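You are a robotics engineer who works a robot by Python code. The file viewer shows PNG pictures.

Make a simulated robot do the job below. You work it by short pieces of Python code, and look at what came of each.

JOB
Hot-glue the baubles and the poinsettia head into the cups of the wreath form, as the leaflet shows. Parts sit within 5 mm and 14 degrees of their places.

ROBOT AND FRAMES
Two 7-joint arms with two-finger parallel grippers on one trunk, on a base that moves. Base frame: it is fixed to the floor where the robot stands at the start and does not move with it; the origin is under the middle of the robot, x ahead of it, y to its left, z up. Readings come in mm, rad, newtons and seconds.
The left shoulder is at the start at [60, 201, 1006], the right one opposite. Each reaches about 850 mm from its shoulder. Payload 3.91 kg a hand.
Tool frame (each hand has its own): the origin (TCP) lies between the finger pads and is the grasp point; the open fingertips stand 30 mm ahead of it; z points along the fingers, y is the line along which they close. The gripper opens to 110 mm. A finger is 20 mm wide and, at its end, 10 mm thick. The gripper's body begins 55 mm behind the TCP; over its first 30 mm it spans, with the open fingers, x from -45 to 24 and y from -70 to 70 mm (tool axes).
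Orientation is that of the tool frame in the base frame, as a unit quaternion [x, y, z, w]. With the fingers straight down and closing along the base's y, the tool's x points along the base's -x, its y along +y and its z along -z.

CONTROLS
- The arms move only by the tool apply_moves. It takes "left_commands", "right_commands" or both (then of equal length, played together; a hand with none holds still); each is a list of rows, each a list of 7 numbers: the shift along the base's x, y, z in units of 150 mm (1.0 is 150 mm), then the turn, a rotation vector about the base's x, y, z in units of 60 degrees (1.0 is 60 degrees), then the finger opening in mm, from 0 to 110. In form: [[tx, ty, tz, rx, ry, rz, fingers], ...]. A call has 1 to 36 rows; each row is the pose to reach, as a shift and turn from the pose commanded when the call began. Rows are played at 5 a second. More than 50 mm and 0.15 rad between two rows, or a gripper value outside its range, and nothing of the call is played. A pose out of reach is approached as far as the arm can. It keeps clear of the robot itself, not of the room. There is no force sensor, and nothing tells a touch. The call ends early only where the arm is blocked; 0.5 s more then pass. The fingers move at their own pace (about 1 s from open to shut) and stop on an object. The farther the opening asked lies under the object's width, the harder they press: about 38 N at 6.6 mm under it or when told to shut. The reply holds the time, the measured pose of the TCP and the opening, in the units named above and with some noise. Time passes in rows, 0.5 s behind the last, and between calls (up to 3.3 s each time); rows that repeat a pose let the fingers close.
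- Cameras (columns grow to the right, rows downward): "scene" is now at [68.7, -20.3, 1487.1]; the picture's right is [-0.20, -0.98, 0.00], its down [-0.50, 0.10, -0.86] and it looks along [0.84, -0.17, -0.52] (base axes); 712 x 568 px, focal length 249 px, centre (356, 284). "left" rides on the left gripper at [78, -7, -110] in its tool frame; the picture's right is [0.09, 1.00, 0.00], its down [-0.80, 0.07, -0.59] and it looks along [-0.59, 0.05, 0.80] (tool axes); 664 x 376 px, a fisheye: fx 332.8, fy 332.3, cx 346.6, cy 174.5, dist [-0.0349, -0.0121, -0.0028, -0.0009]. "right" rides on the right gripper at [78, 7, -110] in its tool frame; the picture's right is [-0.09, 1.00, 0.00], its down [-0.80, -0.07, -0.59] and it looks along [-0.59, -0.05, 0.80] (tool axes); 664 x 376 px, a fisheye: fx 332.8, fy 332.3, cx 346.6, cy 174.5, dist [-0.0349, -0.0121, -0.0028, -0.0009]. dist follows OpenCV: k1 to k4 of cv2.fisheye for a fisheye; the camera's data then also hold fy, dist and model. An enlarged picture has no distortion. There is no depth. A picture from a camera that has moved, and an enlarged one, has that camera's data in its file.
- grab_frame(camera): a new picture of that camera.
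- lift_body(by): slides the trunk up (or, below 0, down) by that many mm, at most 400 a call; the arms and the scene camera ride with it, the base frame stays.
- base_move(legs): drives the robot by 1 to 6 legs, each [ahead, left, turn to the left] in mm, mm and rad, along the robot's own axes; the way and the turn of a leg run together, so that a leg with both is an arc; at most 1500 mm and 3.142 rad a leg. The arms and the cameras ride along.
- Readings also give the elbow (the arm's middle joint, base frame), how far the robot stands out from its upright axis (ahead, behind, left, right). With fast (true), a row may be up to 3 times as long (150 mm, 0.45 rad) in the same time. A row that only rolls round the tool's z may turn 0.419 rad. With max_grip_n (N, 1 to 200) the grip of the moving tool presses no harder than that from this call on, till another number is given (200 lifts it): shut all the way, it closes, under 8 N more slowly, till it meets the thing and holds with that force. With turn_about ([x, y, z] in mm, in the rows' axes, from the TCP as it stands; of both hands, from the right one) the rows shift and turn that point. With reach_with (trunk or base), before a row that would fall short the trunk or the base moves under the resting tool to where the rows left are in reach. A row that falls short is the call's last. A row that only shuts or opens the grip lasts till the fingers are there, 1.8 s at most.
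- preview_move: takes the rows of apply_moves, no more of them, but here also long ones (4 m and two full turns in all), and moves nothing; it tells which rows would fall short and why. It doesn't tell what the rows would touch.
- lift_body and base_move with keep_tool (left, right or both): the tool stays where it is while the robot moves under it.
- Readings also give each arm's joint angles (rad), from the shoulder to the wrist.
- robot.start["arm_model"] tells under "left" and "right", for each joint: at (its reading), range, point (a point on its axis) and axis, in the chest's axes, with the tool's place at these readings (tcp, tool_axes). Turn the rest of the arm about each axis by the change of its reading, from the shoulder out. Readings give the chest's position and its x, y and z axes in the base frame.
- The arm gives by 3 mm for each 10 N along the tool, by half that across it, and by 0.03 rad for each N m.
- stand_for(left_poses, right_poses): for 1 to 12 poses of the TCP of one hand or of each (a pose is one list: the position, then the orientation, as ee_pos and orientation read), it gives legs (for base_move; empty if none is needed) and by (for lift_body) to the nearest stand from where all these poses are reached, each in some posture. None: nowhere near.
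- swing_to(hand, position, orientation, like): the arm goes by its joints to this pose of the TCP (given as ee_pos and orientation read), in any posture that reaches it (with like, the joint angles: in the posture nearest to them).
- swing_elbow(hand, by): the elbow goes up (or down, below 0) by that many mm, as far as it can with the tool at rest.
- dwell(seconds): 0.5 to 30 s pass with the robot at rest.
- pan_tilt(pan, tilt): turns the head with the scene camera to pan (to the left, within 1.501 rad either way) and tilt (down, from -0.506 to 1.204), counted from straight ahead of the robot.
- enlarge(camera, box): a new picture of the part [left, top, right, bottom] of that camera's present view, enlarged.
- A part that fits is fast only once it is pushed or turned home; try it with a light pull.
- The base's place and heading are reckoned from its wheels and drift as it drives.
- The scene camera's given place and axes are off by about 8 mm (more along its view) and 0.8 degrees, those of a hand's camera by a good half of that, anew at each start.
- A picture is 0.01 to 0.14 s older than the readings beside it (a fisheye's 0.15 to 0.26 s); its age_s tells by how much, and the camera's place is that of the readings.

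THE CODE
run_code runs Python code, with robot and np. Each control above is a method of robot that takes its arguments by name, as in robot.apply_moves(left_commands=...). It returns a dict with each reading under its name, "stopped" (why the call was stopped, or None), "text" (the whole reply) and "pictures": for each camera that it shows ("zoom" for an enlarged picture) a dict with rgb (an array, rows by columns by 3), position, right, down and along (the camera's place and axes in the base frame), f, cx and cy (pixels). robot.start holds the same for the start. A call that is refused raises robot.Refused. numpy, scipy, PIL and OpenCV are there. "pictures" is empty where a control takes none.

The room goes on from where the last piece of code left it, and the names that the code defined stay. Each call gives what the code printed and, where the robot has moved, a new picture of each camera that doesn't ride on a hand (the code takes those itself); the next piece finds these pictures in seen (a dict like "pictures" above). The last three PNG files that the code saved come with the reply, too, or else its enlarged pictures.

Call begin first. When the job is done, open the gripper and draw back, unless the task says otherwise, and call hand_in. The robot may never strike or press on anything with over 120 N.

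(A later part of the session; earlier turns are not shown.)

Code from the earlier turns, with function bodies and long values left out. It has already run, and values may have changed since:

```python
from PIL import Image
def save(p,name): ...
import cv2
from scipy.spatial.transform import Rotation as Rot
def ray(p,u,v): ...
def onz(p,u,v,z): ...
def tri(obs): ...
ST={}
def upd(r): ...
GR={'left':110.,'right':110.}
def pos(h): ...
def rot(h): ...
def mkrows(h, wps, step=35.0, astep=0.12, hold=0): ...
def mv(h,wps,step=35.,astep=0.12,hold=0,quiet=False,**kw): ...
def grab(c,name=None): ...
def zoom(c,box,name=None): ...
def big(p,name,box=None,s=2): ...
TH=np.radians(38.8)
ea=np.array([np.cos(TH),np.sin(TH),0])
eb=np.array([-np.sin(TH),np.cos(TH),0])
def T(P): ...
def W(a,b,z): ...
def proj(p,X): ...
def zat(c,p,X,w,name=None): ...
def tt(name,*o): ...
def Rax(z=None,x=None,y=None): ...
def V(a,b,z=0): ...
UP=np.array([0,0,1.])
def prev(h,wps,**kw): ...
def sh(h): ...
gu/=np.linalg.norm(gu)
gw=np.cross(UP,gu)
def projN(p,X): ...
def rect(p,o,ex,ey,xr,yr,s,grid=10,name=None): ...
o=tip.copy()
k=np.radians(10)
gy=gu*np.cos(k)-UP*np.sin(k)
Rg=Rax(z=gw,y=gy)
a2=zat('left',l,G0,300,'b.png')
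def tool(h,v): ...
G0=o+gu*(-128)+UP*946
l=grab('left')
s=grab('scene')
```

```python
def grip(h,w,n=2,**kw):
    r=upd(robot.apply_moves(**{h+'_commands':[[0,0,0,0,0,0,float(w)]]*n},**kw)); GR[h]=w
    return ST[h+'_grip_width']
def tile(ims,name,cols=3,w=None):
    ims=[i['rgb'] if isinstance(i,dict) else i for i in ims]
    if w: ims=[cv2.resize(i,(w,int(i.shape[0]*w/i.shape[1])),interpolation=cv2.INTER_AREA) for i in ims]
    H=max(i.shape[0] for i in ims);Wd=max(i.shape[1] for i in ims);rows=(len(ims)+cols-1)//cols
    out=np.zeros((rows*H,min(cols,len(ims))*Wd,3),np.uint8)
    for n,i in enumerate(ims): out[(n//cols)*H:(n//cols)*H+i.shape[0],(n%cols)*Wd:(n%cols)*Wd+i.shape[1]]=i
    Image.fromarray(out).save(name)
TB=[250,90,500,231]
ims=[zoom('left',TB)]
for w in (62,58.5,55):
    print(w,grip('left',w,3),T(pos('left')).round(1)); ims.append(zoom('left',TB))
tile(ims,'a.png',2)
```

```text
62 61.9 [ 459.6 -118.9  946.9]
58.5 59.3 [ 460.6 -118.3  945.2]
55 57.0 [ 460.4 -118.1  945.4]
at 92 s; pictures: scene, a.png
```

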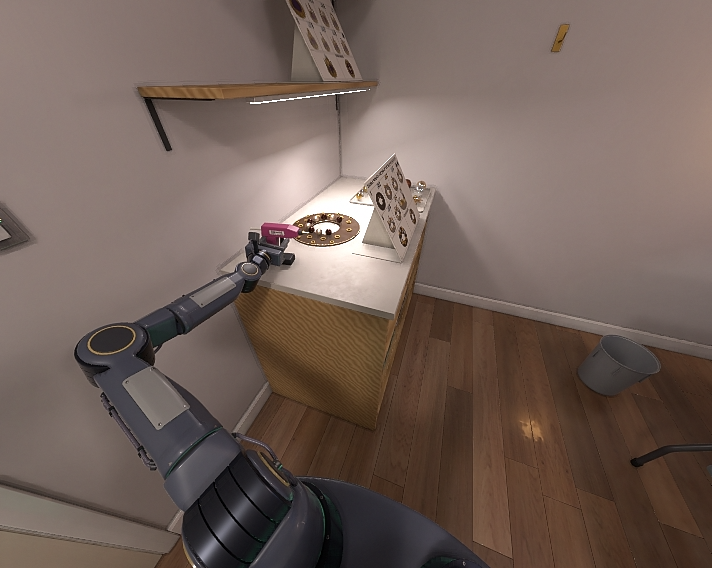

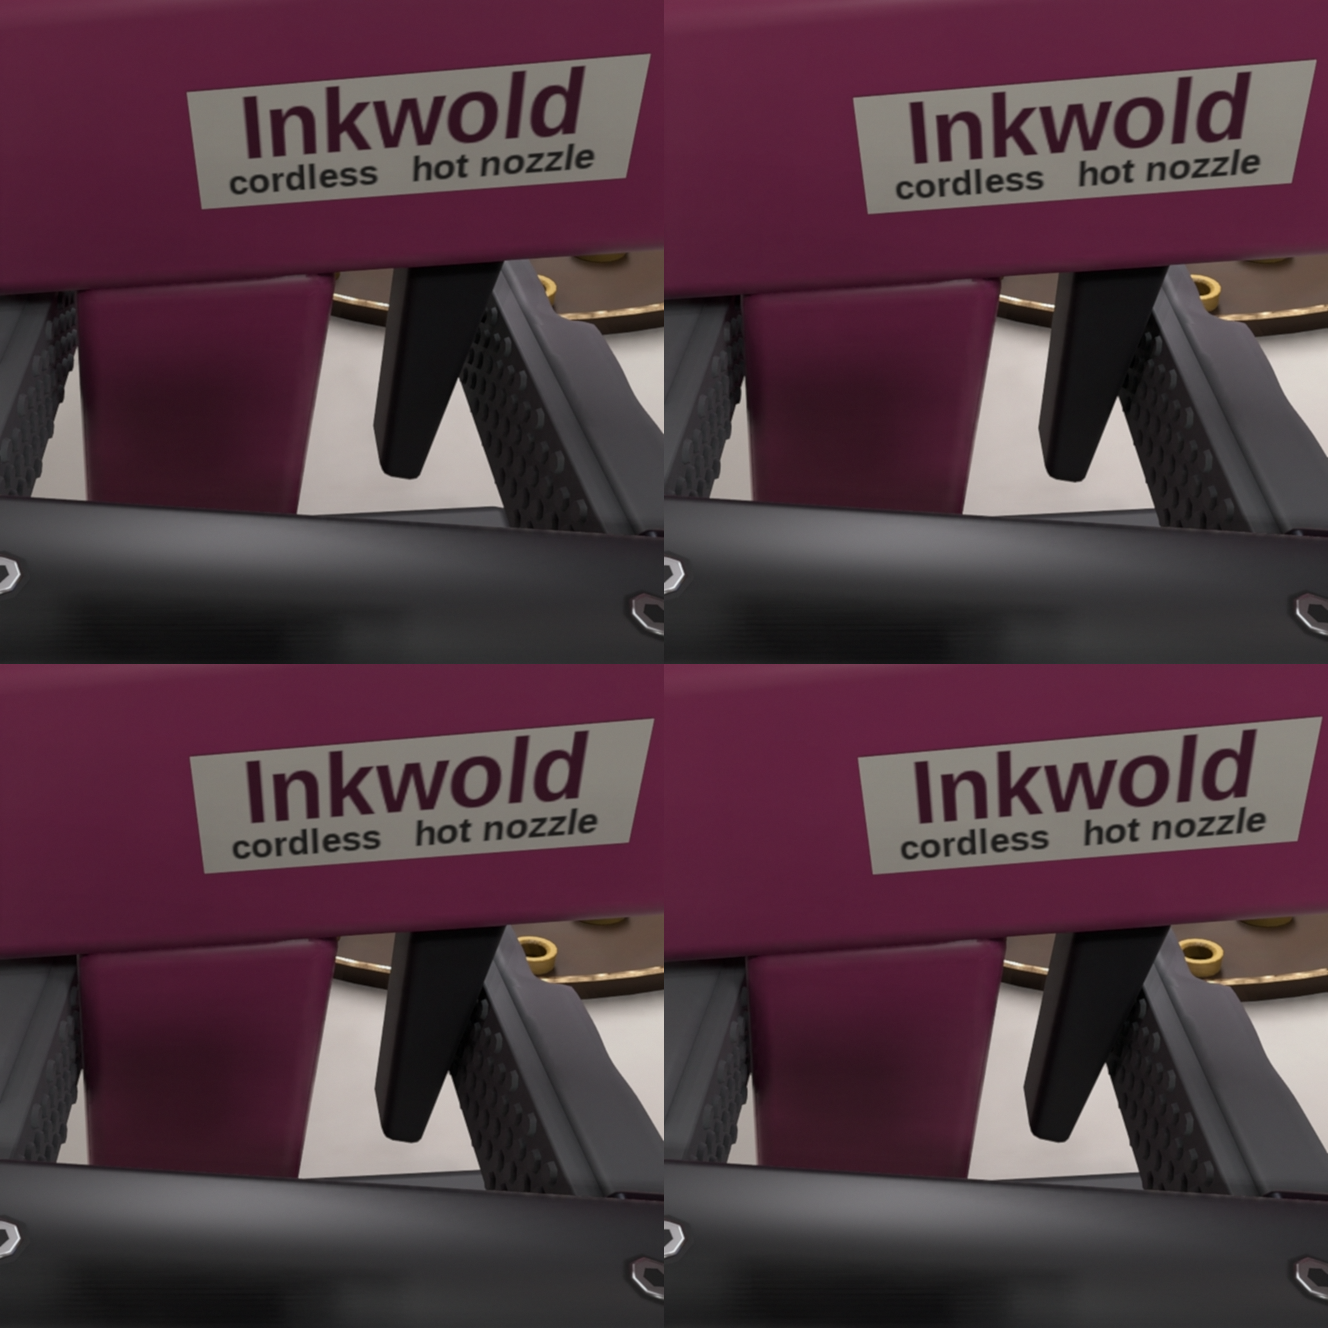

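```python
GUN0=(pos('left'),rot('left'))
s=grab('scene'); print('table corner now',T(onz(s,393,313,860)),T(onz(s,435,190,860)))
gun_ref_full=grab('left')
r=mv('left',[(pos('left')+UP*12,None)],step=4,hold=1)
ims=[ims[-1],zoom('left',TB)]
r=mv('left',[(pos('left')+UP*50,None)],step=10,hold=1)
ims.append(zoom('left',TB));tile(ims,'a.png',3,w=440)
l=grab('left','b.png')
```

```text
table corner now [ 16.16899208  -6.50255118 860.        ] [   27.19229455 -1034.40379897   860.        ]
left t 93.1 T [ 458.4 -120.2  957.7] grip 57.1 elbowT [ 419.  392. 1005.] j [-1.913, -0.944, -1.904, 1.374, -0.223, -0.271, 1.967]
left t 94.7 T [ 458.2 -118.8 1007.5] grip 57.1 elbowT [ 410.  393. 1048.] j [-1.943, -0.819, -1.943, 1.335, -0.099, -0.213, 1.969]
at 95 s; pictures: scene, a.png, b.png
```

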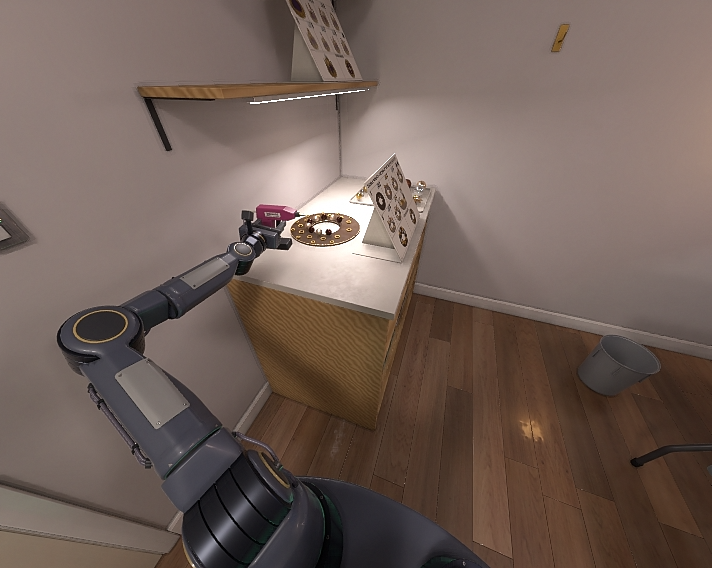

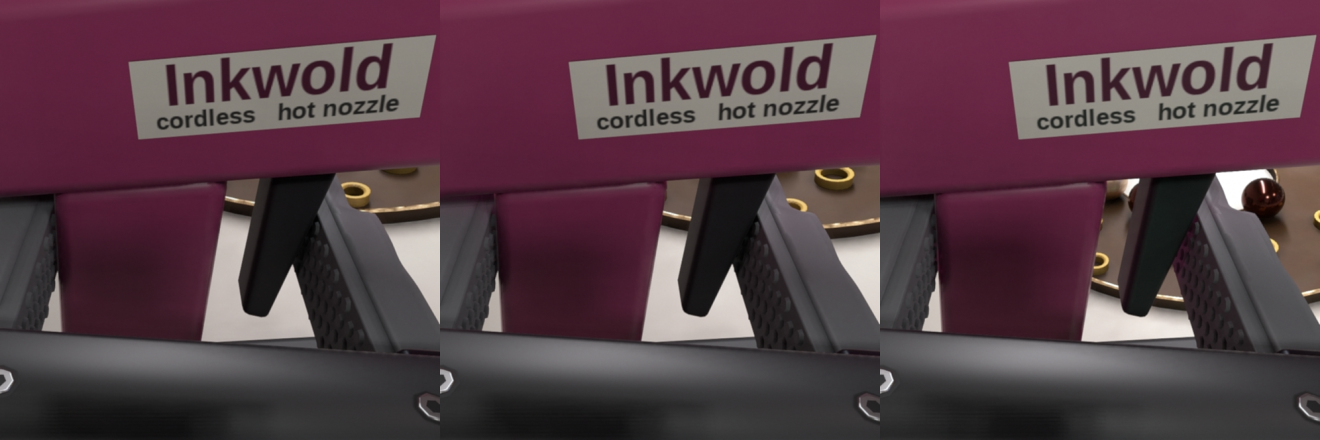

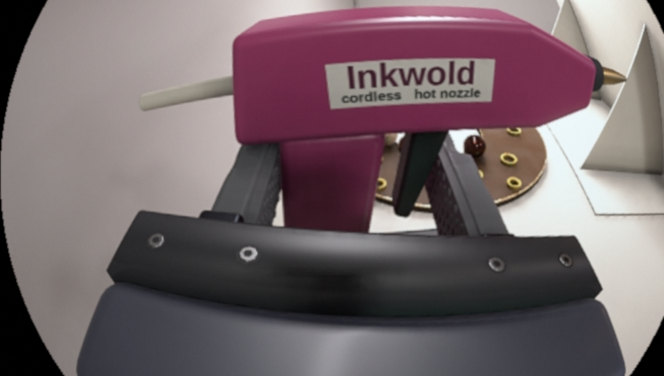

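```python
def robT(): 
    x,y,h=ST['robot x, y, heading']; return T((x,y,0))[:2].round(1),round(h-TH,3)
print(robT())
r=mv('left',[(W(380,0,1060),None),(W(250,110,1080),None)],step=25)
r=upd(robot.base_move(legs=[[0,-330,0],[0,0,1.571]]));print(robT());sh('left');sh('right');print(ST['stands out'])
r=upd(robot.lift_body(by=200))
r=upd(robot.pan_tilt(pan=-1.5,tilt=0.7))
l=grab('left','b.png')
```

```text
(array([-89.3, 539.3]), np.float64(-1.566))
left t 98.6 T [ 251.5  110.9 1082.2] grip 57.1 elbowT [ 290.  600. 1165.] j [-0.578, -0.435, -0.534, 2.314, 0.487, -0.546, 1.955]
(array([-419.7,  534.9]), np.float64(0.005))
left t 104.5 T [  13.9  872.2 1081.3] grip 57.1 elbowT [-476.  912. 1166.] j [-0.578, -0.435, -0.534, 2.314, 0.487, -0.545, 1.955]
right t 104.5 T [-152.4  140.3 1056.2] grip 109.7 elbowT [-440.  256. 1224.] j [0.403, -0.271, 0.084, 1.597, -0.312, 1.696, -0.379]
[468.0, 287.0, 454.0, 464.0]
at 110 s; pictures: scene, b.png
```

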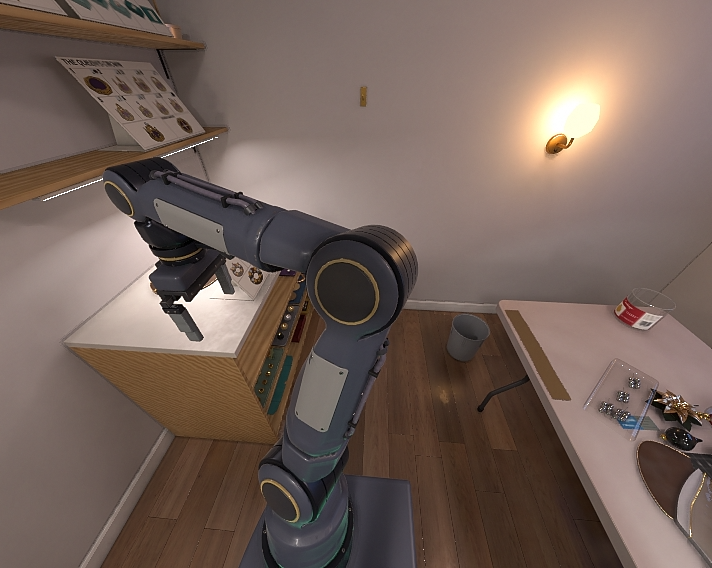

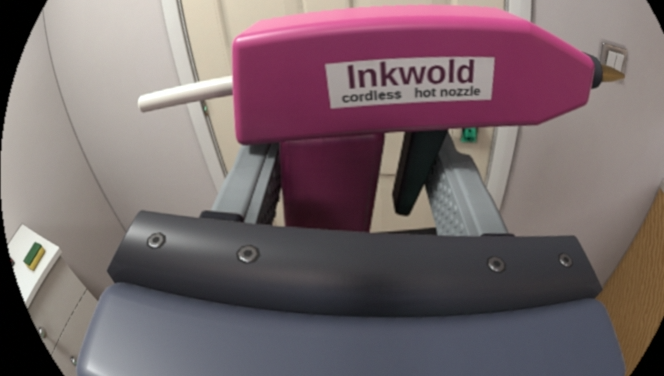

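```python
r=upd(robot.base_move(legs=[[30,-820,0]]));print(robT())
r=upd(robot.pan_tilt(pan=-0.15,tilt=0.85))
s11=grab('scene')
z11=zat('scene',s11,W(120,-460,1000),220,'a.png')
```

```text
(array([-383.9, -277.6]), np.float64(-0.0))
at 116 s; pictures: scene, a.png
```

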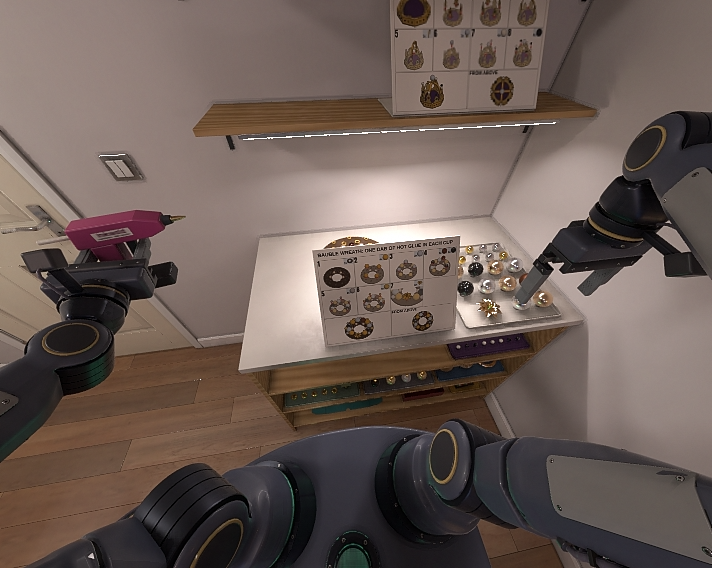

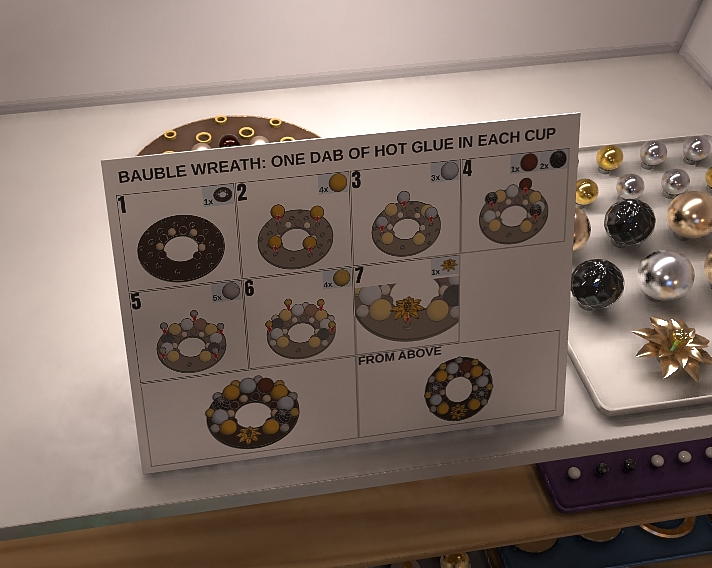

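```python
ZT=860
print('table corners',T(onz(s11,239,371,ZT)).round(),T(onz(s11,584,321,ZT)).round(),T(onz(s11,259,237,ZT)).round())
print('bottom',T(onz(z11,143,473,ZT+2)).round(),T(onz(z11,564,416,ZT+2)).round(),'top',T(onz(z11,102,160,1122)).round(),T(onz(z11,580,114,1122)).round())
r=upd(robot.base_move(legs=[[45,0,0]]));print(robT())
k=np.radians(29); sl=V(np.sin(k),0,np.cos(k)); Rl=Rax(z=-sl,x=eb)
E0=W(185,-462,1122)
r=prev('right',[(W(100,-520,1290),Rax(z=-UP,x=eb)),(E0+sl*80,Rl),(E0-sl*15,Rl),(E0-sl*15+UP*60,Rl)])
```

```text
table corners [ -2.  -2. 860.] [ 1.000e+00 -1.098e+03  8.600e+02] [615.   5. 860.]
bottom [  35. -250.  862.] [  34. -666.  862.] top [ 181. -251. 1122.] [ 179. -661. 1122.]
(array([-340.9, -277.8]), np.float64(-0.0))
right hand would fall short: row 3, 4, 5 (row 3: joint 6 at its end (1 is at the shoulder); short by 81.0 mm and 0.262 rad; no clear posture reaches the last pose from here; it does with the base 100.0 mm ahead and 0.0 to the left; it does with the tool turned by [0.244, -0.035, -0.087] rad about the base axes; with reach_with the robot looks for a place from which the rows are in reach)
at 117 s; pictures: scene
```

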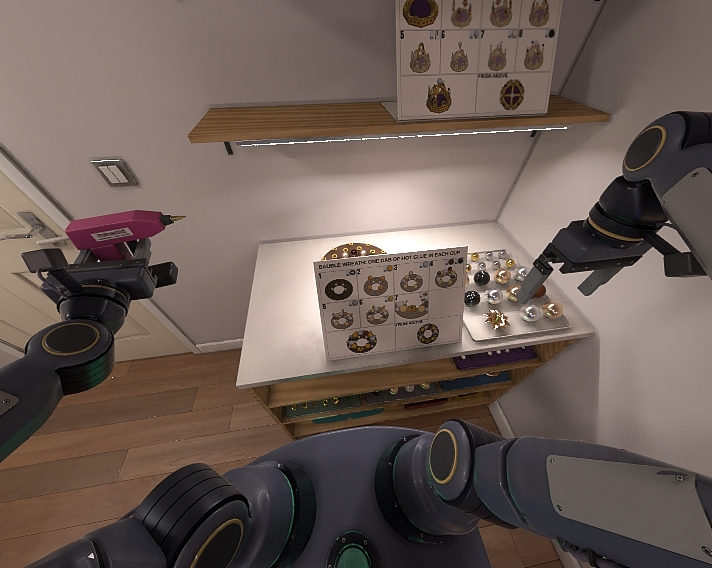

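```python
from scipy.optimize import least_squares
AM=robot.start['arm_model']
def fk(h,q):
    m=AM[h]; R=np.eye(3); t=np.zeros(3); pts=[]
    for i in range(7):
        ax=np.array(m['axis'][i]);ax/=np.linalg.norm(ax);p=np.array(m['point'][i])
        pts.append(R@p+t)
        Ri=Rot.from_rotvec(ax*(q[i]-m['at'][i])).as_matrix()
        t=t+R@(p-Ri@p); R=R@Ri
    return R@np.array(m['tcp'])+t, R@np.array(m['tool_axes']).T, np.array(pts)
def ik(h,P,R,stand,q0=None,marg=0.04):
    # stand=(a,b,z,yaw) in table frame ; P,R in base frame
    C=W(stand[0],stand[1],stand[2]); Rc=Rot.from_euler('z',TH+(stand[3] if len(stand)>3 else 0)).as_matrix()
    p=Rc.T@(P-C); M=Rc.T@R.as_matrix(); rg=np.array(AM[h]['range'])
    q0=np.array(ST[h+'_joint angles'] if q0 is None else q0); q0=np.clip(q0,rg[:,0]+marg+1e-3,rg[:,1]-marg-1e-3)
    def f(q):
        a,b,_=fk(h,q); return np.r_[a-p,200*Rot.from_matrix(b@M.T).as_rotvec(),0.3*(q-q0)]
    s=least_squares(f,q0,bounds=(rg[:,0]+marg,rg[:,1]-marg),max_nfev=60)
    a,b,pts=fk(h,s.x)
    return round(float(np.linalg.norm(s.fun[:6])),1),s.x.round(2),T(C+Rc@pts[3]).round(),T(C+Rc@pts[5]).round()
print(ST['chest position'],ST['trunk travel left (down, up)'])
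E0=W(180,-457,1122)
for sa in (-340,-305):
  for sb in (-280,-450):
    for ph in (0,20,35):
        f=np.radians(ph); Rl=Rax(z=-sl*np.cos(f)+eb*np.sin(f),x=eb)
        print(sa,sb,ph,[ik('right',E0+sl*d,Rl,(sa,sb,1140))[:2] for d in (-5,45)])
```

```text
[281.7, -361.8, 1103.9] [-548.0, 42.0]
-340 -280 0 [(69.6, array([ 2.21, -1.21,  1.57,  1.35,  0.68,  1.71,  1.1 ])), (12.0, array([-0.31,  0.93, -0.41,  0.77, -0.  ,  1.97,  1.63]))]
-340 -280 20 [(0.0, array([-0.04,  0.83, -0.05,  0.99,  0.08,  1.8 ,  1.74])), (2.7, array([-0.  ,  0.89,  0.1 ,  0.75,  0.  ,  1.97,  1.83]))]
-340 -280 35 [(0.0, array([ 0.03,  0.8 , -0.1 ,  1.05,  0.32,  1.74,  1.67])), (0.0, array([ 0.04,  0.85, -0.02,  0.82,  0.31,  1.9 ,  1.78]))]
-340 -450 0 [(0.0, array([-0.45,  1.11, -0.15,  0.7 ,  0.02,  1.94,  2.  ])), (21.7, array([-0.45,  1.08, -0.13,  0.61,  0.  ,  1.97,  2.01]))]
-340 -450 20 [(0.0, array([-0.33,  0.98, -0.08,  0.91,  0.23,  1.71,  1.99])), (0.0, array([-0.31,  1.05, -0.02,  0.62,  0.2 ,  1.91,  2.07]))]
-340 -450 35 [(0.0, array([-0.17,  0.9 ,  0.08,  1.07,  0.32,  1.53,  1.97])), (0.0, array([-0.22,  0.95,  0.02,  0.84,  0.37,  1.7 ,  2.03]))]
-305 -280 0 [(0.0, array([-0.27,  0.78, -0.24,  1.15, -0.11,  1.77,  1.72])), (0.0, array([-0.27,  0.83, -0.24,  0.91, -0.11,  1.95,  1.71]))]
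-305 -280 20 [(0.0, array([-0.11,  0.72, -0.18,  1.19,  0.13,  1.72,  1.69])), (0.0, array([-0.11,  0.77, -0.15,  0.97,  0.14,  1.89,  1.74]))]
-305 -280 35 [(0.0, array([ 0.02,  0.7 , -0.12,  1.24,  0.32,  1.67,  1.64])), (0.0, array([ 0.01,  0.73, -0.09,  1.05,  0.33,  1.81,  1.72]))]
-305 -450 0 [(0.0, array([-0.51,  0.99, -0.19,  0.94,  0.04,  1.82,  2.01])), (6.4, array([-0.47,  1.02, -0.12,  0.73,  0.  ,  1.97,  2.04]))]
-305 -450 20 [(0.0, array([-0.37,  0.87, -0.11,  1.12,  0.25,  1.61,  1.98])), (0.0, array([-0.31,  0.91,  0.03,  0.89,  0.17,  1.77,  2.08]))]
-305 -450 35 [(0.0, array([-0.25,  0.8 , -0.05,  1.26,  0.42,  1.46,  1.9 ])), (0.0, array([-0.19,  0.83,  0.11,  1.06,  0.32,  1.58,  2.03]))]
at 117 s; pictures: none, as the robot has not moved
```

```python
r=upd(robot.lift_body(by=35))
r=upd(robot.base_move(legs=[[25,0,0]]));print(robT(),ST['chest position'])
f=np.radians(25); Rl=Rax(z=-sl*np.cos(f)+eb*np.sin(f),x=eb); zl=Rl.apply([0,0,1])
r=prev('right',[(W(60,-560,1270),Rax(z=-UP,x=eb)),(E0-zl*55,Rl),(E0+zl*15,Rl),(E0-sl*15+UP*50,Rl)])
r=mv('right',[(W(60,-560,1270),Rax(z=-UP,x=eb),60),(E0-zl*60,Rl)],step=25)
print((rot('right')*Rl.inv()).as_rotvec())
rr=grab('right','a.png')
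s=grab('scene');zz=zat('scene',s,E0,100,'b.png')
```

```text
(array([-316.4, -273.9]), np.float64(0.001)) [299.7, -345.2, 1138.7]
every row is in reach
right t 125.1 T [ 208.  -484.2 1170.1] grip 59.6 elbowT [ -10. -609. 1333.] j [0.237, 0.829, 0.483, 0.845, -0.159, 1.965, 1.929]
[-0.00363045  0.00015066 -0.00296465]
at 125 s; pictures: scene, a.png, b.png
```

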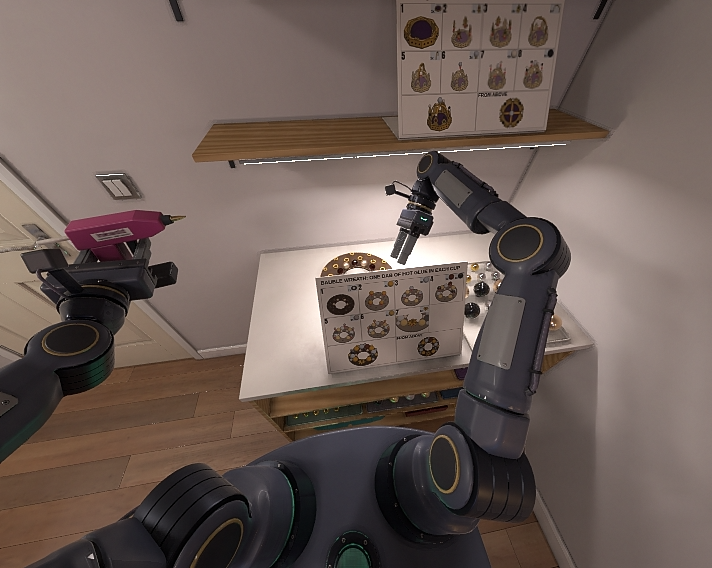

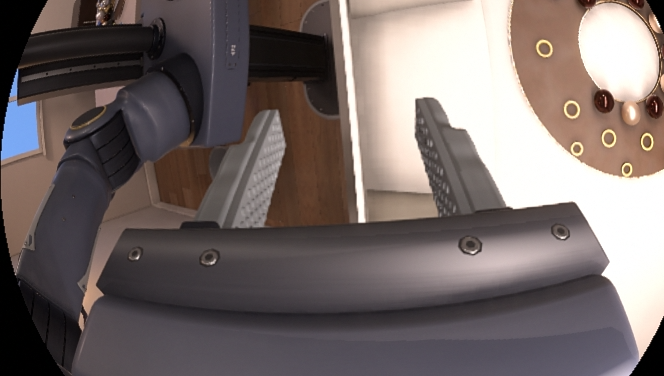

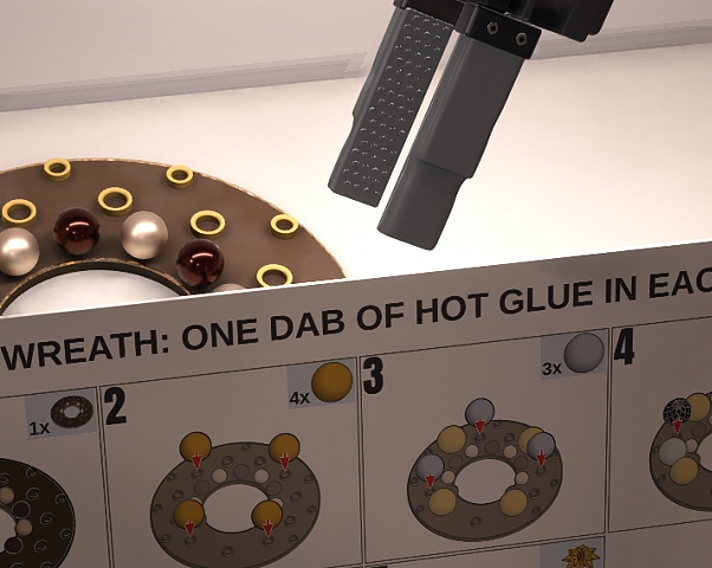

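```python
def planeof(p,a,b):
    o,d1=ray(p,*a);_,d2=ray(p,*b);n=np.cross(d1,d2);return o,n/np.linalg.norm(n)
o1,n1=planeof(zz,(0,318),(712,239))
for uv in [(340,10),(351,110),(360,215)]:
    o2,d=ray(rr,*uv); t=(o1-o2)@n1/(d@n1); print(T(o2+d*t).round(1))
r=mv('right',[(E0+zl*8,Rl)],step=12,hold=1)
rr=grab('right','a.png')
s=grab('scene');zz=zat('scene',s,E0,100,'b.png')
```

```text
[ 184.2 -403.6 1120.3]
[ 185.2 -462.5 1119.5]
[ 185.4 -523.9 1119.5]
right t 126.9 T [ 175.2 -452.2 1116.8] grip 59.6 elbowT [ -30. -623. 1344.] j [0.295, 0.77, 0.51, 1.175, -0.152, 1.707, 1.946]
at 127 s; pictures: scene, a.png, b.png
```

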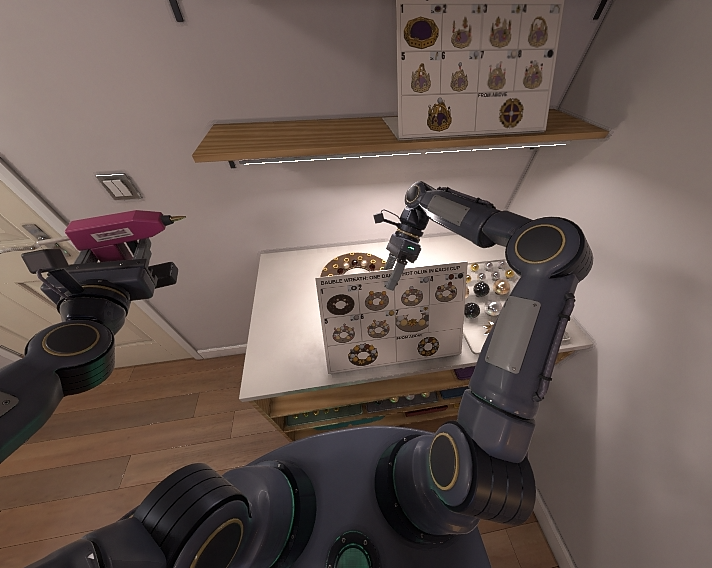

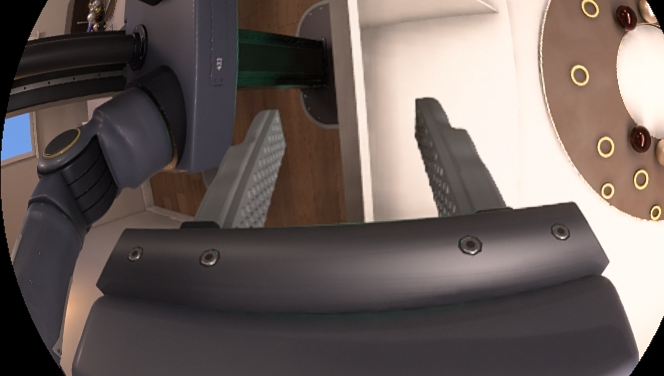

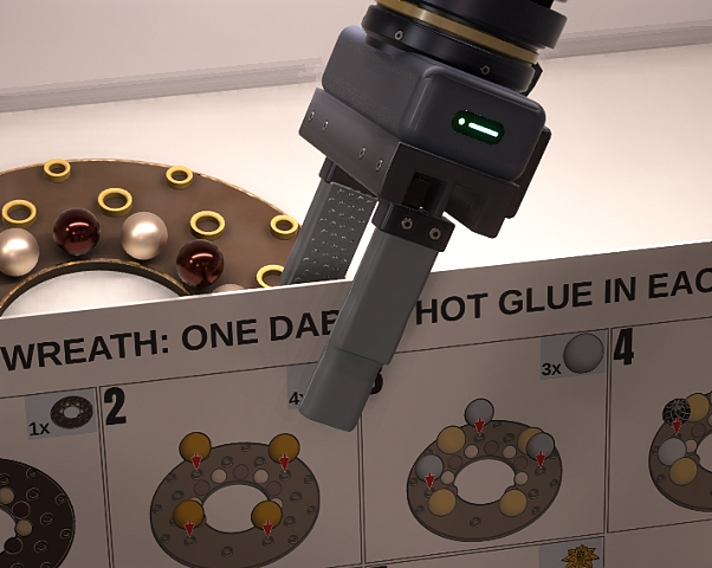

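```python
yl=Rl.apply([0,1,0])
Pl=E0+zl*16+yl*4.5-eb*10
r=mv('right',[(Pl,Rl,22)],step=8,hold=3)
rr=zoom('right',[250,60,450,240]);ims=[rr]
print(grip('right',0,4)); sh('right'); LEAF0=(pos('right'),rot('right'))
ims.append(zoom('right',[250,60,450,240]))
s=grab('scene');z0=zat('scene',s,W(100,-460,960),200,'b.png')
r=mv('right',[(pos('right')+UP*12,None)],step=3,hold=1)
z1=zat('scene',s,W(100,-460,960),200,'c.png')
tile(ims,'a.png',2,w=400)
```

```text
right t 127.9 T [ 175.1 -459.  1105.9] grip 22.5 elbowT [ -28. -627. 1339.] j [0.309, 0.784, 0.501, 1.175, -0.161, 1.698, 1.925]
2.6
right t 129.3 T [ 174.6 -459.5 1106.2] grip 2.6 elbowT [ -30. -629. 1338.] j [0.309, 0.789, 0.501, 1.168, -0.154, 1.71, 1.927]
right t 130.7 T [ 176.5 -460.  1119. ] grip 2.6 elbowT [ -32. -628. 1346.] j [0.302, 0.768, 0.503, 1.161, -0.148, 1.721, 1.927]
at 131 s; pictures: scene, b.png, c.png, a.png
```

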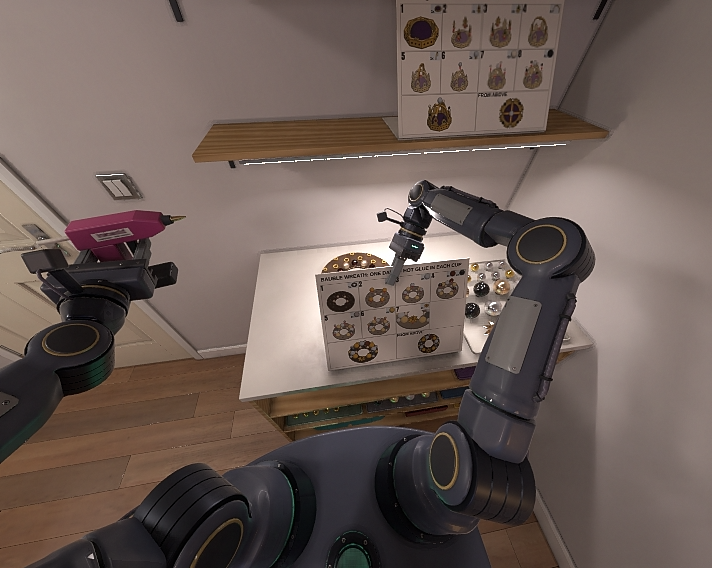

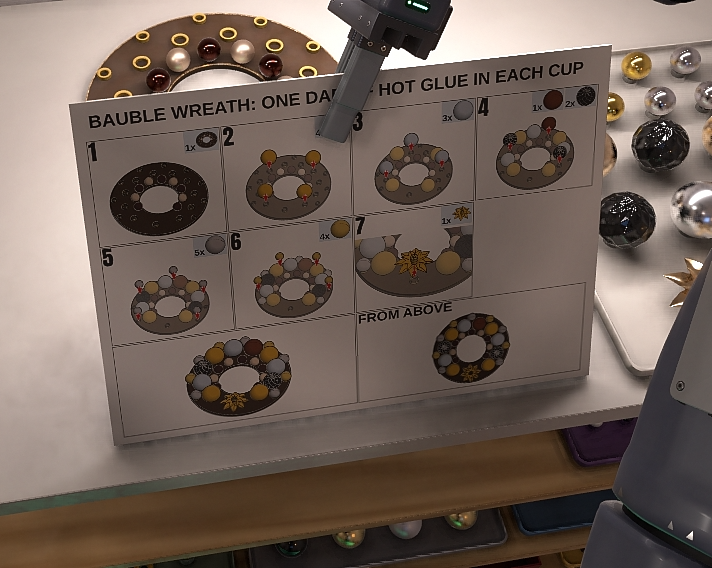

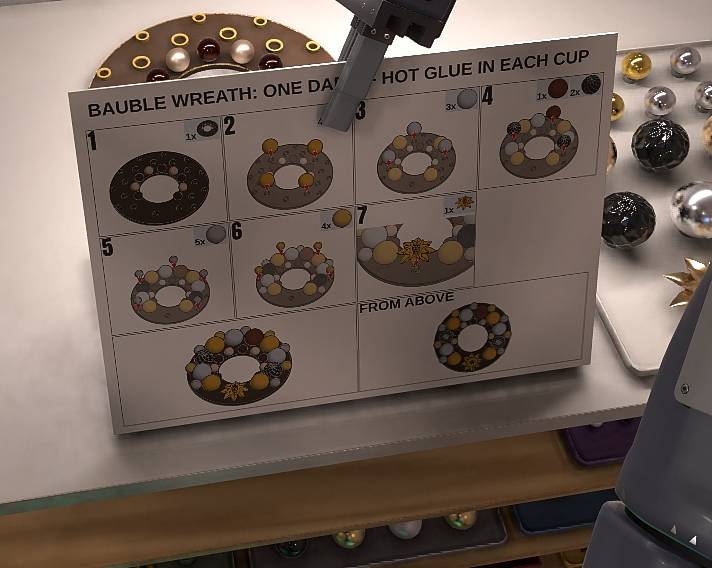

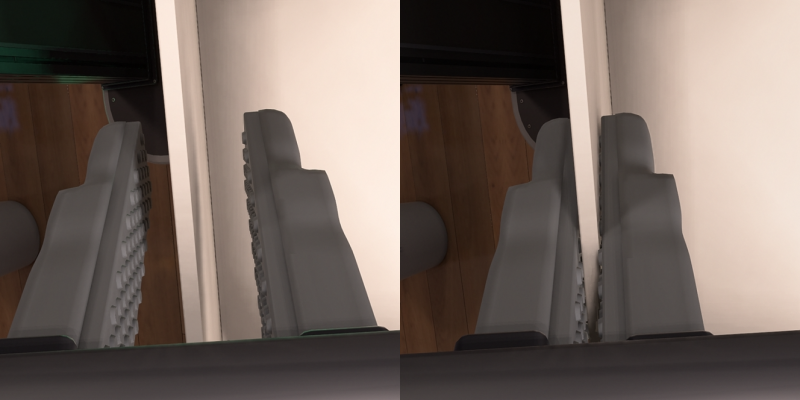

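```python
print('easel original (T):',T(LEAF0[0]).round(1), 'wreath',)
r=mv('right',[(LEAF0[0]+UP*50,None)],step=8,hold=1)
r=upd(robot.base_move(legs=[[0,380,0]]));print(robT());sh('right')
r=upd(robot.pan_tilt(pan=-0.3,tilt=0.85))
Rl2=Rot.from_euler('z',np.pi/2)*LEAF0[1]
r=prev('right',[(W(235,-68,1156),Rl2),(W(235,-68,1106),Rl2)])
```

```text
easel original (T): [ 174.6 -459.5 1106.2] wreath
right t 132.0 T [ 174.8 -459.  1156.1] grip 2.6 elbowT [ -41. -621. 1356.] j [0.274, 0.728, 0.504, 1.107, -0.12, 1.803, 1.955]
(array([-320.7,   94.5]), np.float64(0.007))
right t 134.8 T [ 172.5  -80.2 1154.7] grip 2.6 elbowT [ -42. -245. 1356.] j [0.274, 0.728, 0.504, 1.11, -0.12, 1.801, 1.953]
right hand would fall short: row 1, 2, 3 (row 1: joint 6 at its end (1 is at the shoulder); short by 18.0 mm and 0.419 rad; another posture of the arm reaches the last pose; with reach_with the robot looks for a place from which the rows are in reach)
at 136 s; pictures: scene
```

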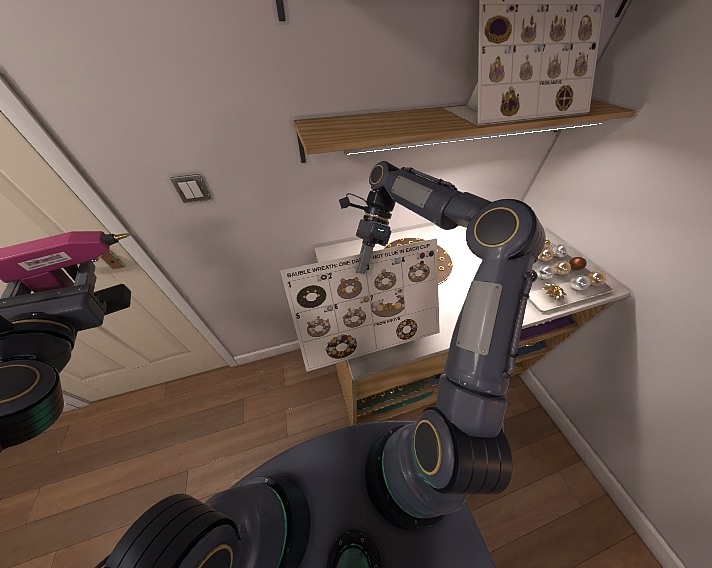

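```python
Ry=lambda d:Rot.from_euler('z',np.radians(d))
for sb in (95,200,300):
    print(sb,[ik('right',W(a,-68,z),Ry(d)*LEAF0[1],(-318,sb,1139))[0] for a,z,d in [(100,1140,45),(140,1140,45),(170,1140,45),(170,1130,90),(200,1120,90),(220,1106,90)]])
r=prev('right',[(W(100,-75,1140),None),(W(100,-75,1140),Ry(45)*LEAF0[1]),(W(120,-68,1140),Rl2),(W(200,-68,1120),Rl2),(W(200,-68,1106),Rl2)])
```

```text
95 [0.0, 0.0, 9.8, 0.0, 0.0, 0.0]
200 [0.0, 0.0, 9.2, 0.0, 0.0, 0.0]
300 [0.0, 0.0, 11.9, 0.0, 0.0, 0.0]
every row is in reach
at 136 s; pictures: scene
```

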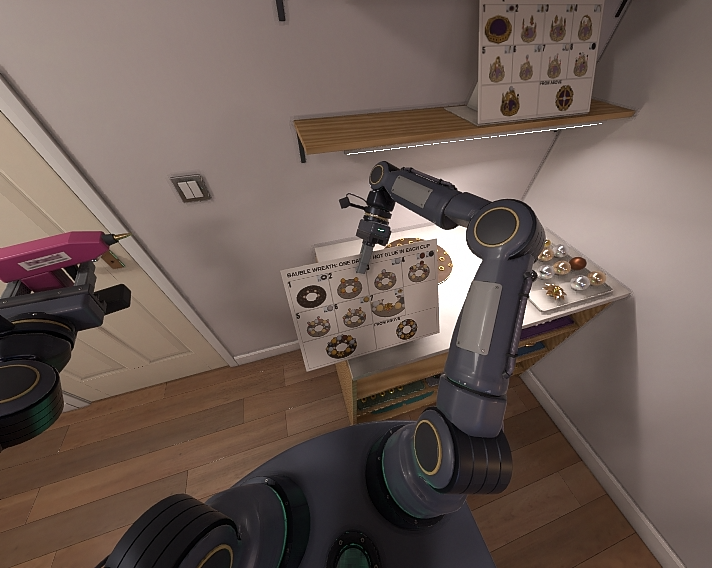

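```python
s=seen['scene'];print('chest front',[T(onz(s,*q,970)).round() for q in [(300,435),(375,422),(420,425)]])
wp=[(W(135,-75,1140),None),(W(135,-75,1140),Ry(45)*LEAF0[1]),(W(140,-68,1135),Rl2),(W(205,-68,1120),Rl2)]
r=prev('right',wp)
if 'every row' in r['text']:
    r=mv('right',wp,step=15,astep=0.08,hold=1)
    print((rot('right')*Rl2.inv()).as_rotvec())
    s=grab('scene');z1=zat('scene',s,W(200,-120,960),220,'a.png');rr=grab('right','b.png')
```

```text
chest front [array([-126.,  159.,  970.]), array([-148.,   -5.,  970.]), array([-183.,  -99.,  970.])]
every row is in reach
right t 141.9 T [ 203.1  -68.1 1121.3] grip 2.6 elbowT [  14. -106. 1343.] j [-0.223, 0.96, 0.148, 0.946, -0.712, 2.002, 0.529]
[-0.00107138  0.00037505 -0.00251357]
at 142 s; pictures: scene, a.png, b.png
```

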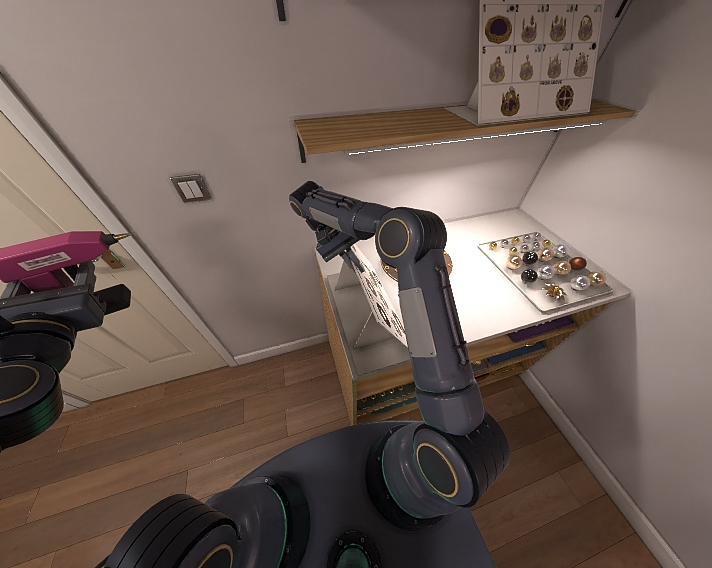

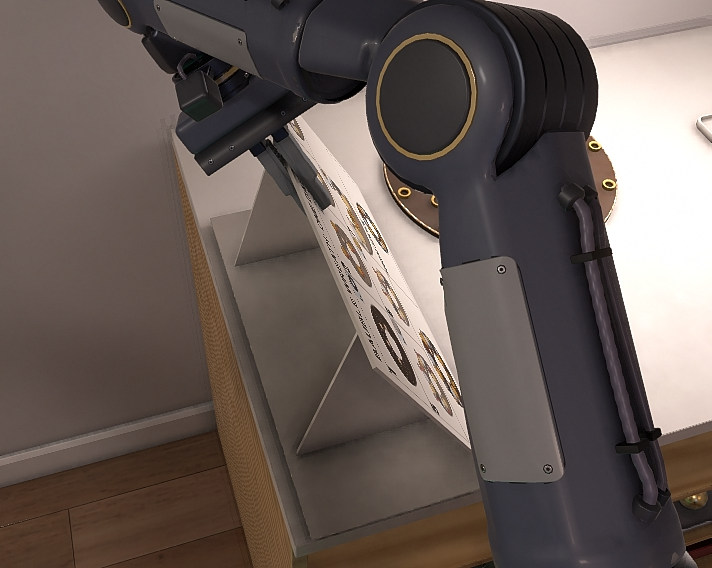

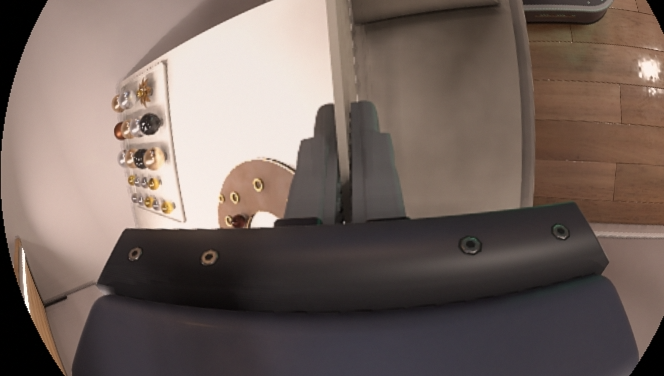

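```python
r=mv('right',[(W(203,-68,1105.5),None)],step=4,hold=2)
LEAF1=(pos('right'),rot('right'))
print(grip('right',50,3))
sl2=Ry(90).apply(sl)
wp=[(pos('right')+sl2*70-ea*70,None),(W(80,-90,1230),Rax(z=-UP,x=-ea))]
r=prev('right',wp)
if 'every row' in r['text']:
    r=mv('right',wp,step=15,astep=0.1,hold=1)
```

```text
right t 143.2 T [ 205.4  -67.  1106. ] grip 2.6 elbowT [  13. -108. 1339.] j [-0.216, 0.976, 0.145, 0.962, -0.712, 1.97, 0.541]
50.7
every row is in reach
right t 148.0 T [  78.3  -90.4 1228.5] grip 50.7 elbowT [-211. -209. 1450.] j [-0.113, 0.136, 0.22, 1.63, -0.358, 1.499, 0.387]
at 148 s; pictures: scene
```

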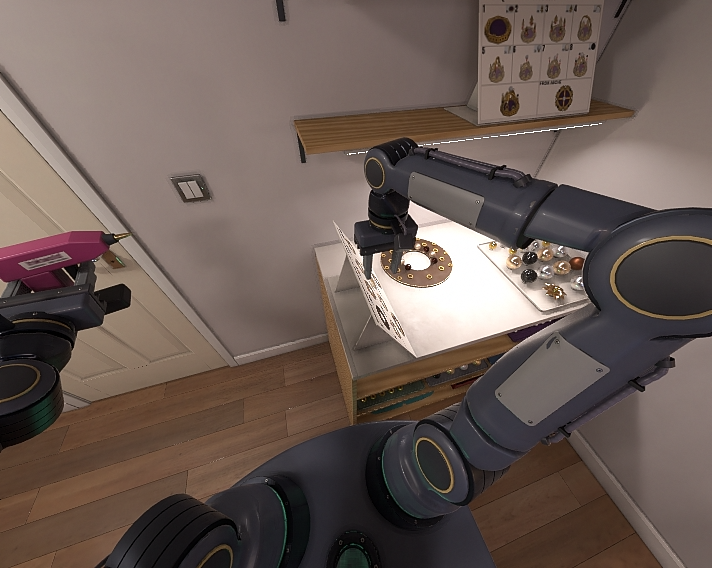

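```python
s=grab('scene'); print('corner',T(onz(s,355,376,ZT)).round(), robT())
LEAF1_stand=robT()
r=mv('right',[(W(0,-300,1230),None)])
r=upd(robot.base_move(legs=[[5,-470,-0.005]]));print(robT())
r=upd(robot.pan_tilt(pan=0,tilt=0.85))
s12=grab('scene');zw=zat('scene',s12,W(400,-400,868),105,'a.png')
```

```text
corner [  3.  -4. 860.] (array([-320.7,   94.5]), np.float64(0.007))
right t 150.5 T [   1.6 -301.4 1231. ] grip 50.7 elbowT [-297. -208. 1455.] j [0.192, -0.124, -0.122, 1.653, -0.346, 1.503, -0.304]
(array([-309.3, -373.8]), np.float64(0.014))
at 155 s; pictures: scene, a.png
```

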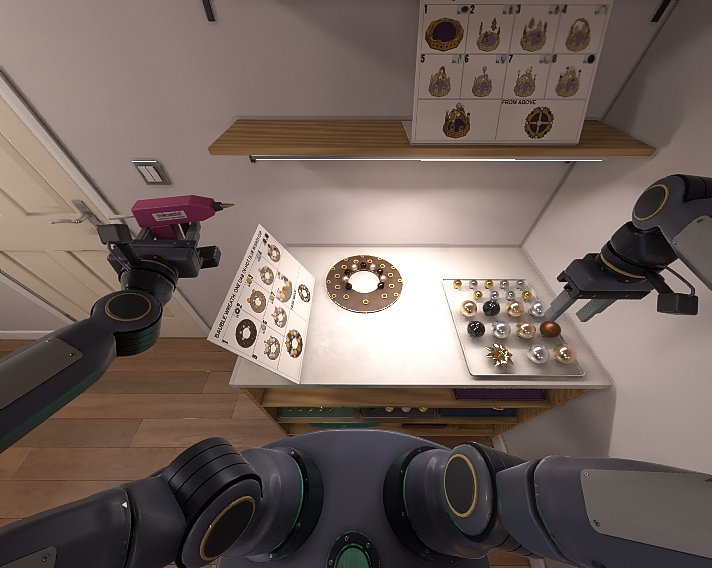

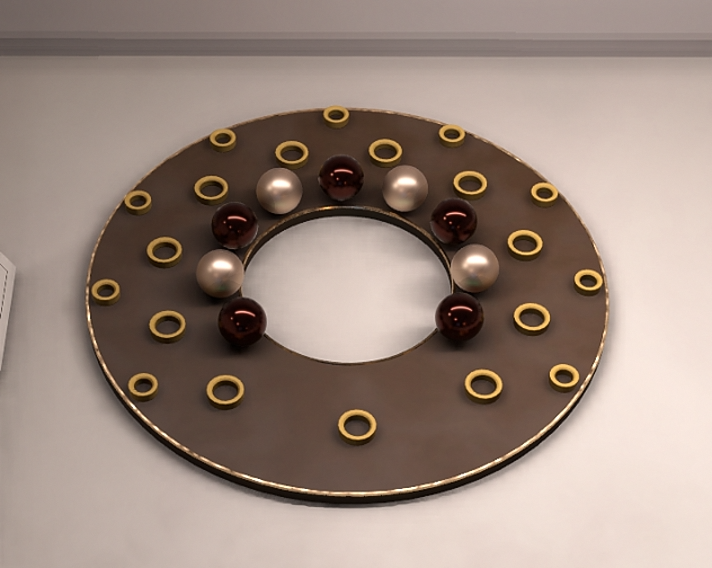

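```python
pix={'P':(357,425),'L1':(226,389),'L2':(167,324),'L3':(165,249),'L4':(211,187),'L5':(292,151),'L6':(385,150),'L7':(470,182),'L8':(525,242),'L9':(532,317),'L10':(484,383),
'S1':(143,384),'S2':(105,290),'S3':(137,200),'S4':(222,138),'S5':(336,114),'S6':(452,132),'S7':(544,191),'S8':(588,279),'S9':(564,375)}
names=list(pix)
cp={n:T(onz(zw,*pix[n],873)) for n in names}
def fitc(P):
    P=np.array(P)[:,:2];A=np.c_[2*P,np.ones(len(P))];s=np.linalg.lstsq(A,(P**2).sum(1),rcond=None)[0];return s[:2],np.sqrt(s[2]+s[:2]@s[:2])
cL,rL=fitc([cp[n] for n in names if n[0] in 'LP']);cS,rS=fitc([cp[n] for n in names if n[0]=='S']);print(cL,rL,cS,rS)
for n in names:
    d=cp[n][:2]-cL;print(n,round(np.linalg.norm(d),1),round(np.degrees(np.arctan2(d[1],d[0])),1))
print('table corners',T(onz(s12,229,384,ZT)).round(),T(onz(s12,613,386,ZT)).round())
_=rect(zw,W(cL[0],cL[1],873),-eb,ea,(-150,150),(-150,150),3.3,grid=20,name='a.png')
```

```text
[ 400.74110574 -393.72477029] 107.97033986487409 [ 400.24264154 -393.68151826] 138.43692811566703
P 108.1 -177.8
L1 107.4 141.7
L2 108.4 110.6
L3 107.9 79.6
L4 108.1 48.9
L5 108.2 17.7
L6 107.5 -13.2
L7 107.8 -44.3
L8 108.2 -75.3
L9 108.3 -106.4
L10 107.8 -136.8
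S1 138.4 126.0
S2 139.0 95.4
S3 138.8 64.6
S4 137.5 33.8
S5 137.2 2.3
S6 138.5 -28.8
S7 138.4 -59.6
S8 138.5 -90.6
S9 138.4 -121.5
table corners [  1.   0. 860.] [    8. -1105.   860.]
at 155 s; pictures: a.png
```

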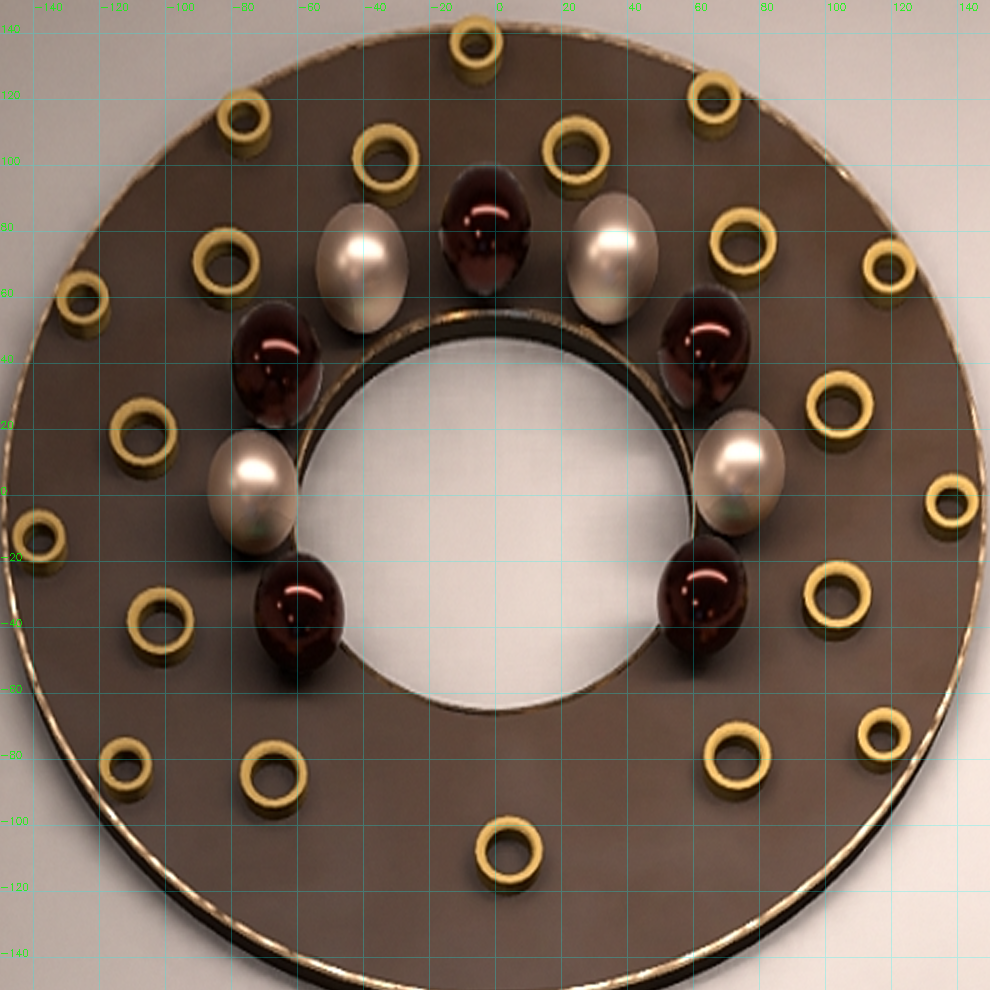

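```python
WR0=(400.5,-393.7,2.2)   # original centre a,b and yaw (deg) in the table frame
CUP={'P':(108,180.)}
for i in range(10): CUP['L%d'%(i+1)]=(108,139.5-31*i)
for i in range(9): CUP['S%d'%(i+1)]=(138.5,124.-31*i)
def dirT(deg): return V(np.cos(np.radians(deg)),np.sin(np.radians(deg)))
def cupW(n,wr,z): r_,t=CUP[n]; return W(wr[0],wr[1],z)+dirT(t+wr[2])*r_
r=upd(robot.lift_body(by=-60)); sh('left')
Rw=Rax(z=-UP,x=dirT(-90+2.2))
Gw=W(400.5,-393.7,0)-dirT(2.2)*104
wp=[(W(150,-600,1100),Rw,110),(Gw+UP*960,Rw)]
r=prev('right',wp+[(Gw+UP*890,Rw)])
r=mv('right',wp,hold=1)
rr=grab('right','a.png'); s=grab('scene'); zz=zat('scene',s,Gw+UP*900,110,'b.png')
```

```text
left t 156.1 T [ 117.5  -28.4 1255.9] grip 57.1 elbowT [-371.   11. 1342.] j [-0.576, -0.435, -0.529, 2.311, 0.494, -0.545, 1.95]
every row is in reach
right t 161.9 T [ 294.5 -398.3  960. ] grip 109.8 elbowT [  36. -553. 1261.] j [-0.269, 1.056, 0.133, 0.991, -0.473, 1.257, -1.068]
at 162 s; pictures: scene, a.png, b.png
```

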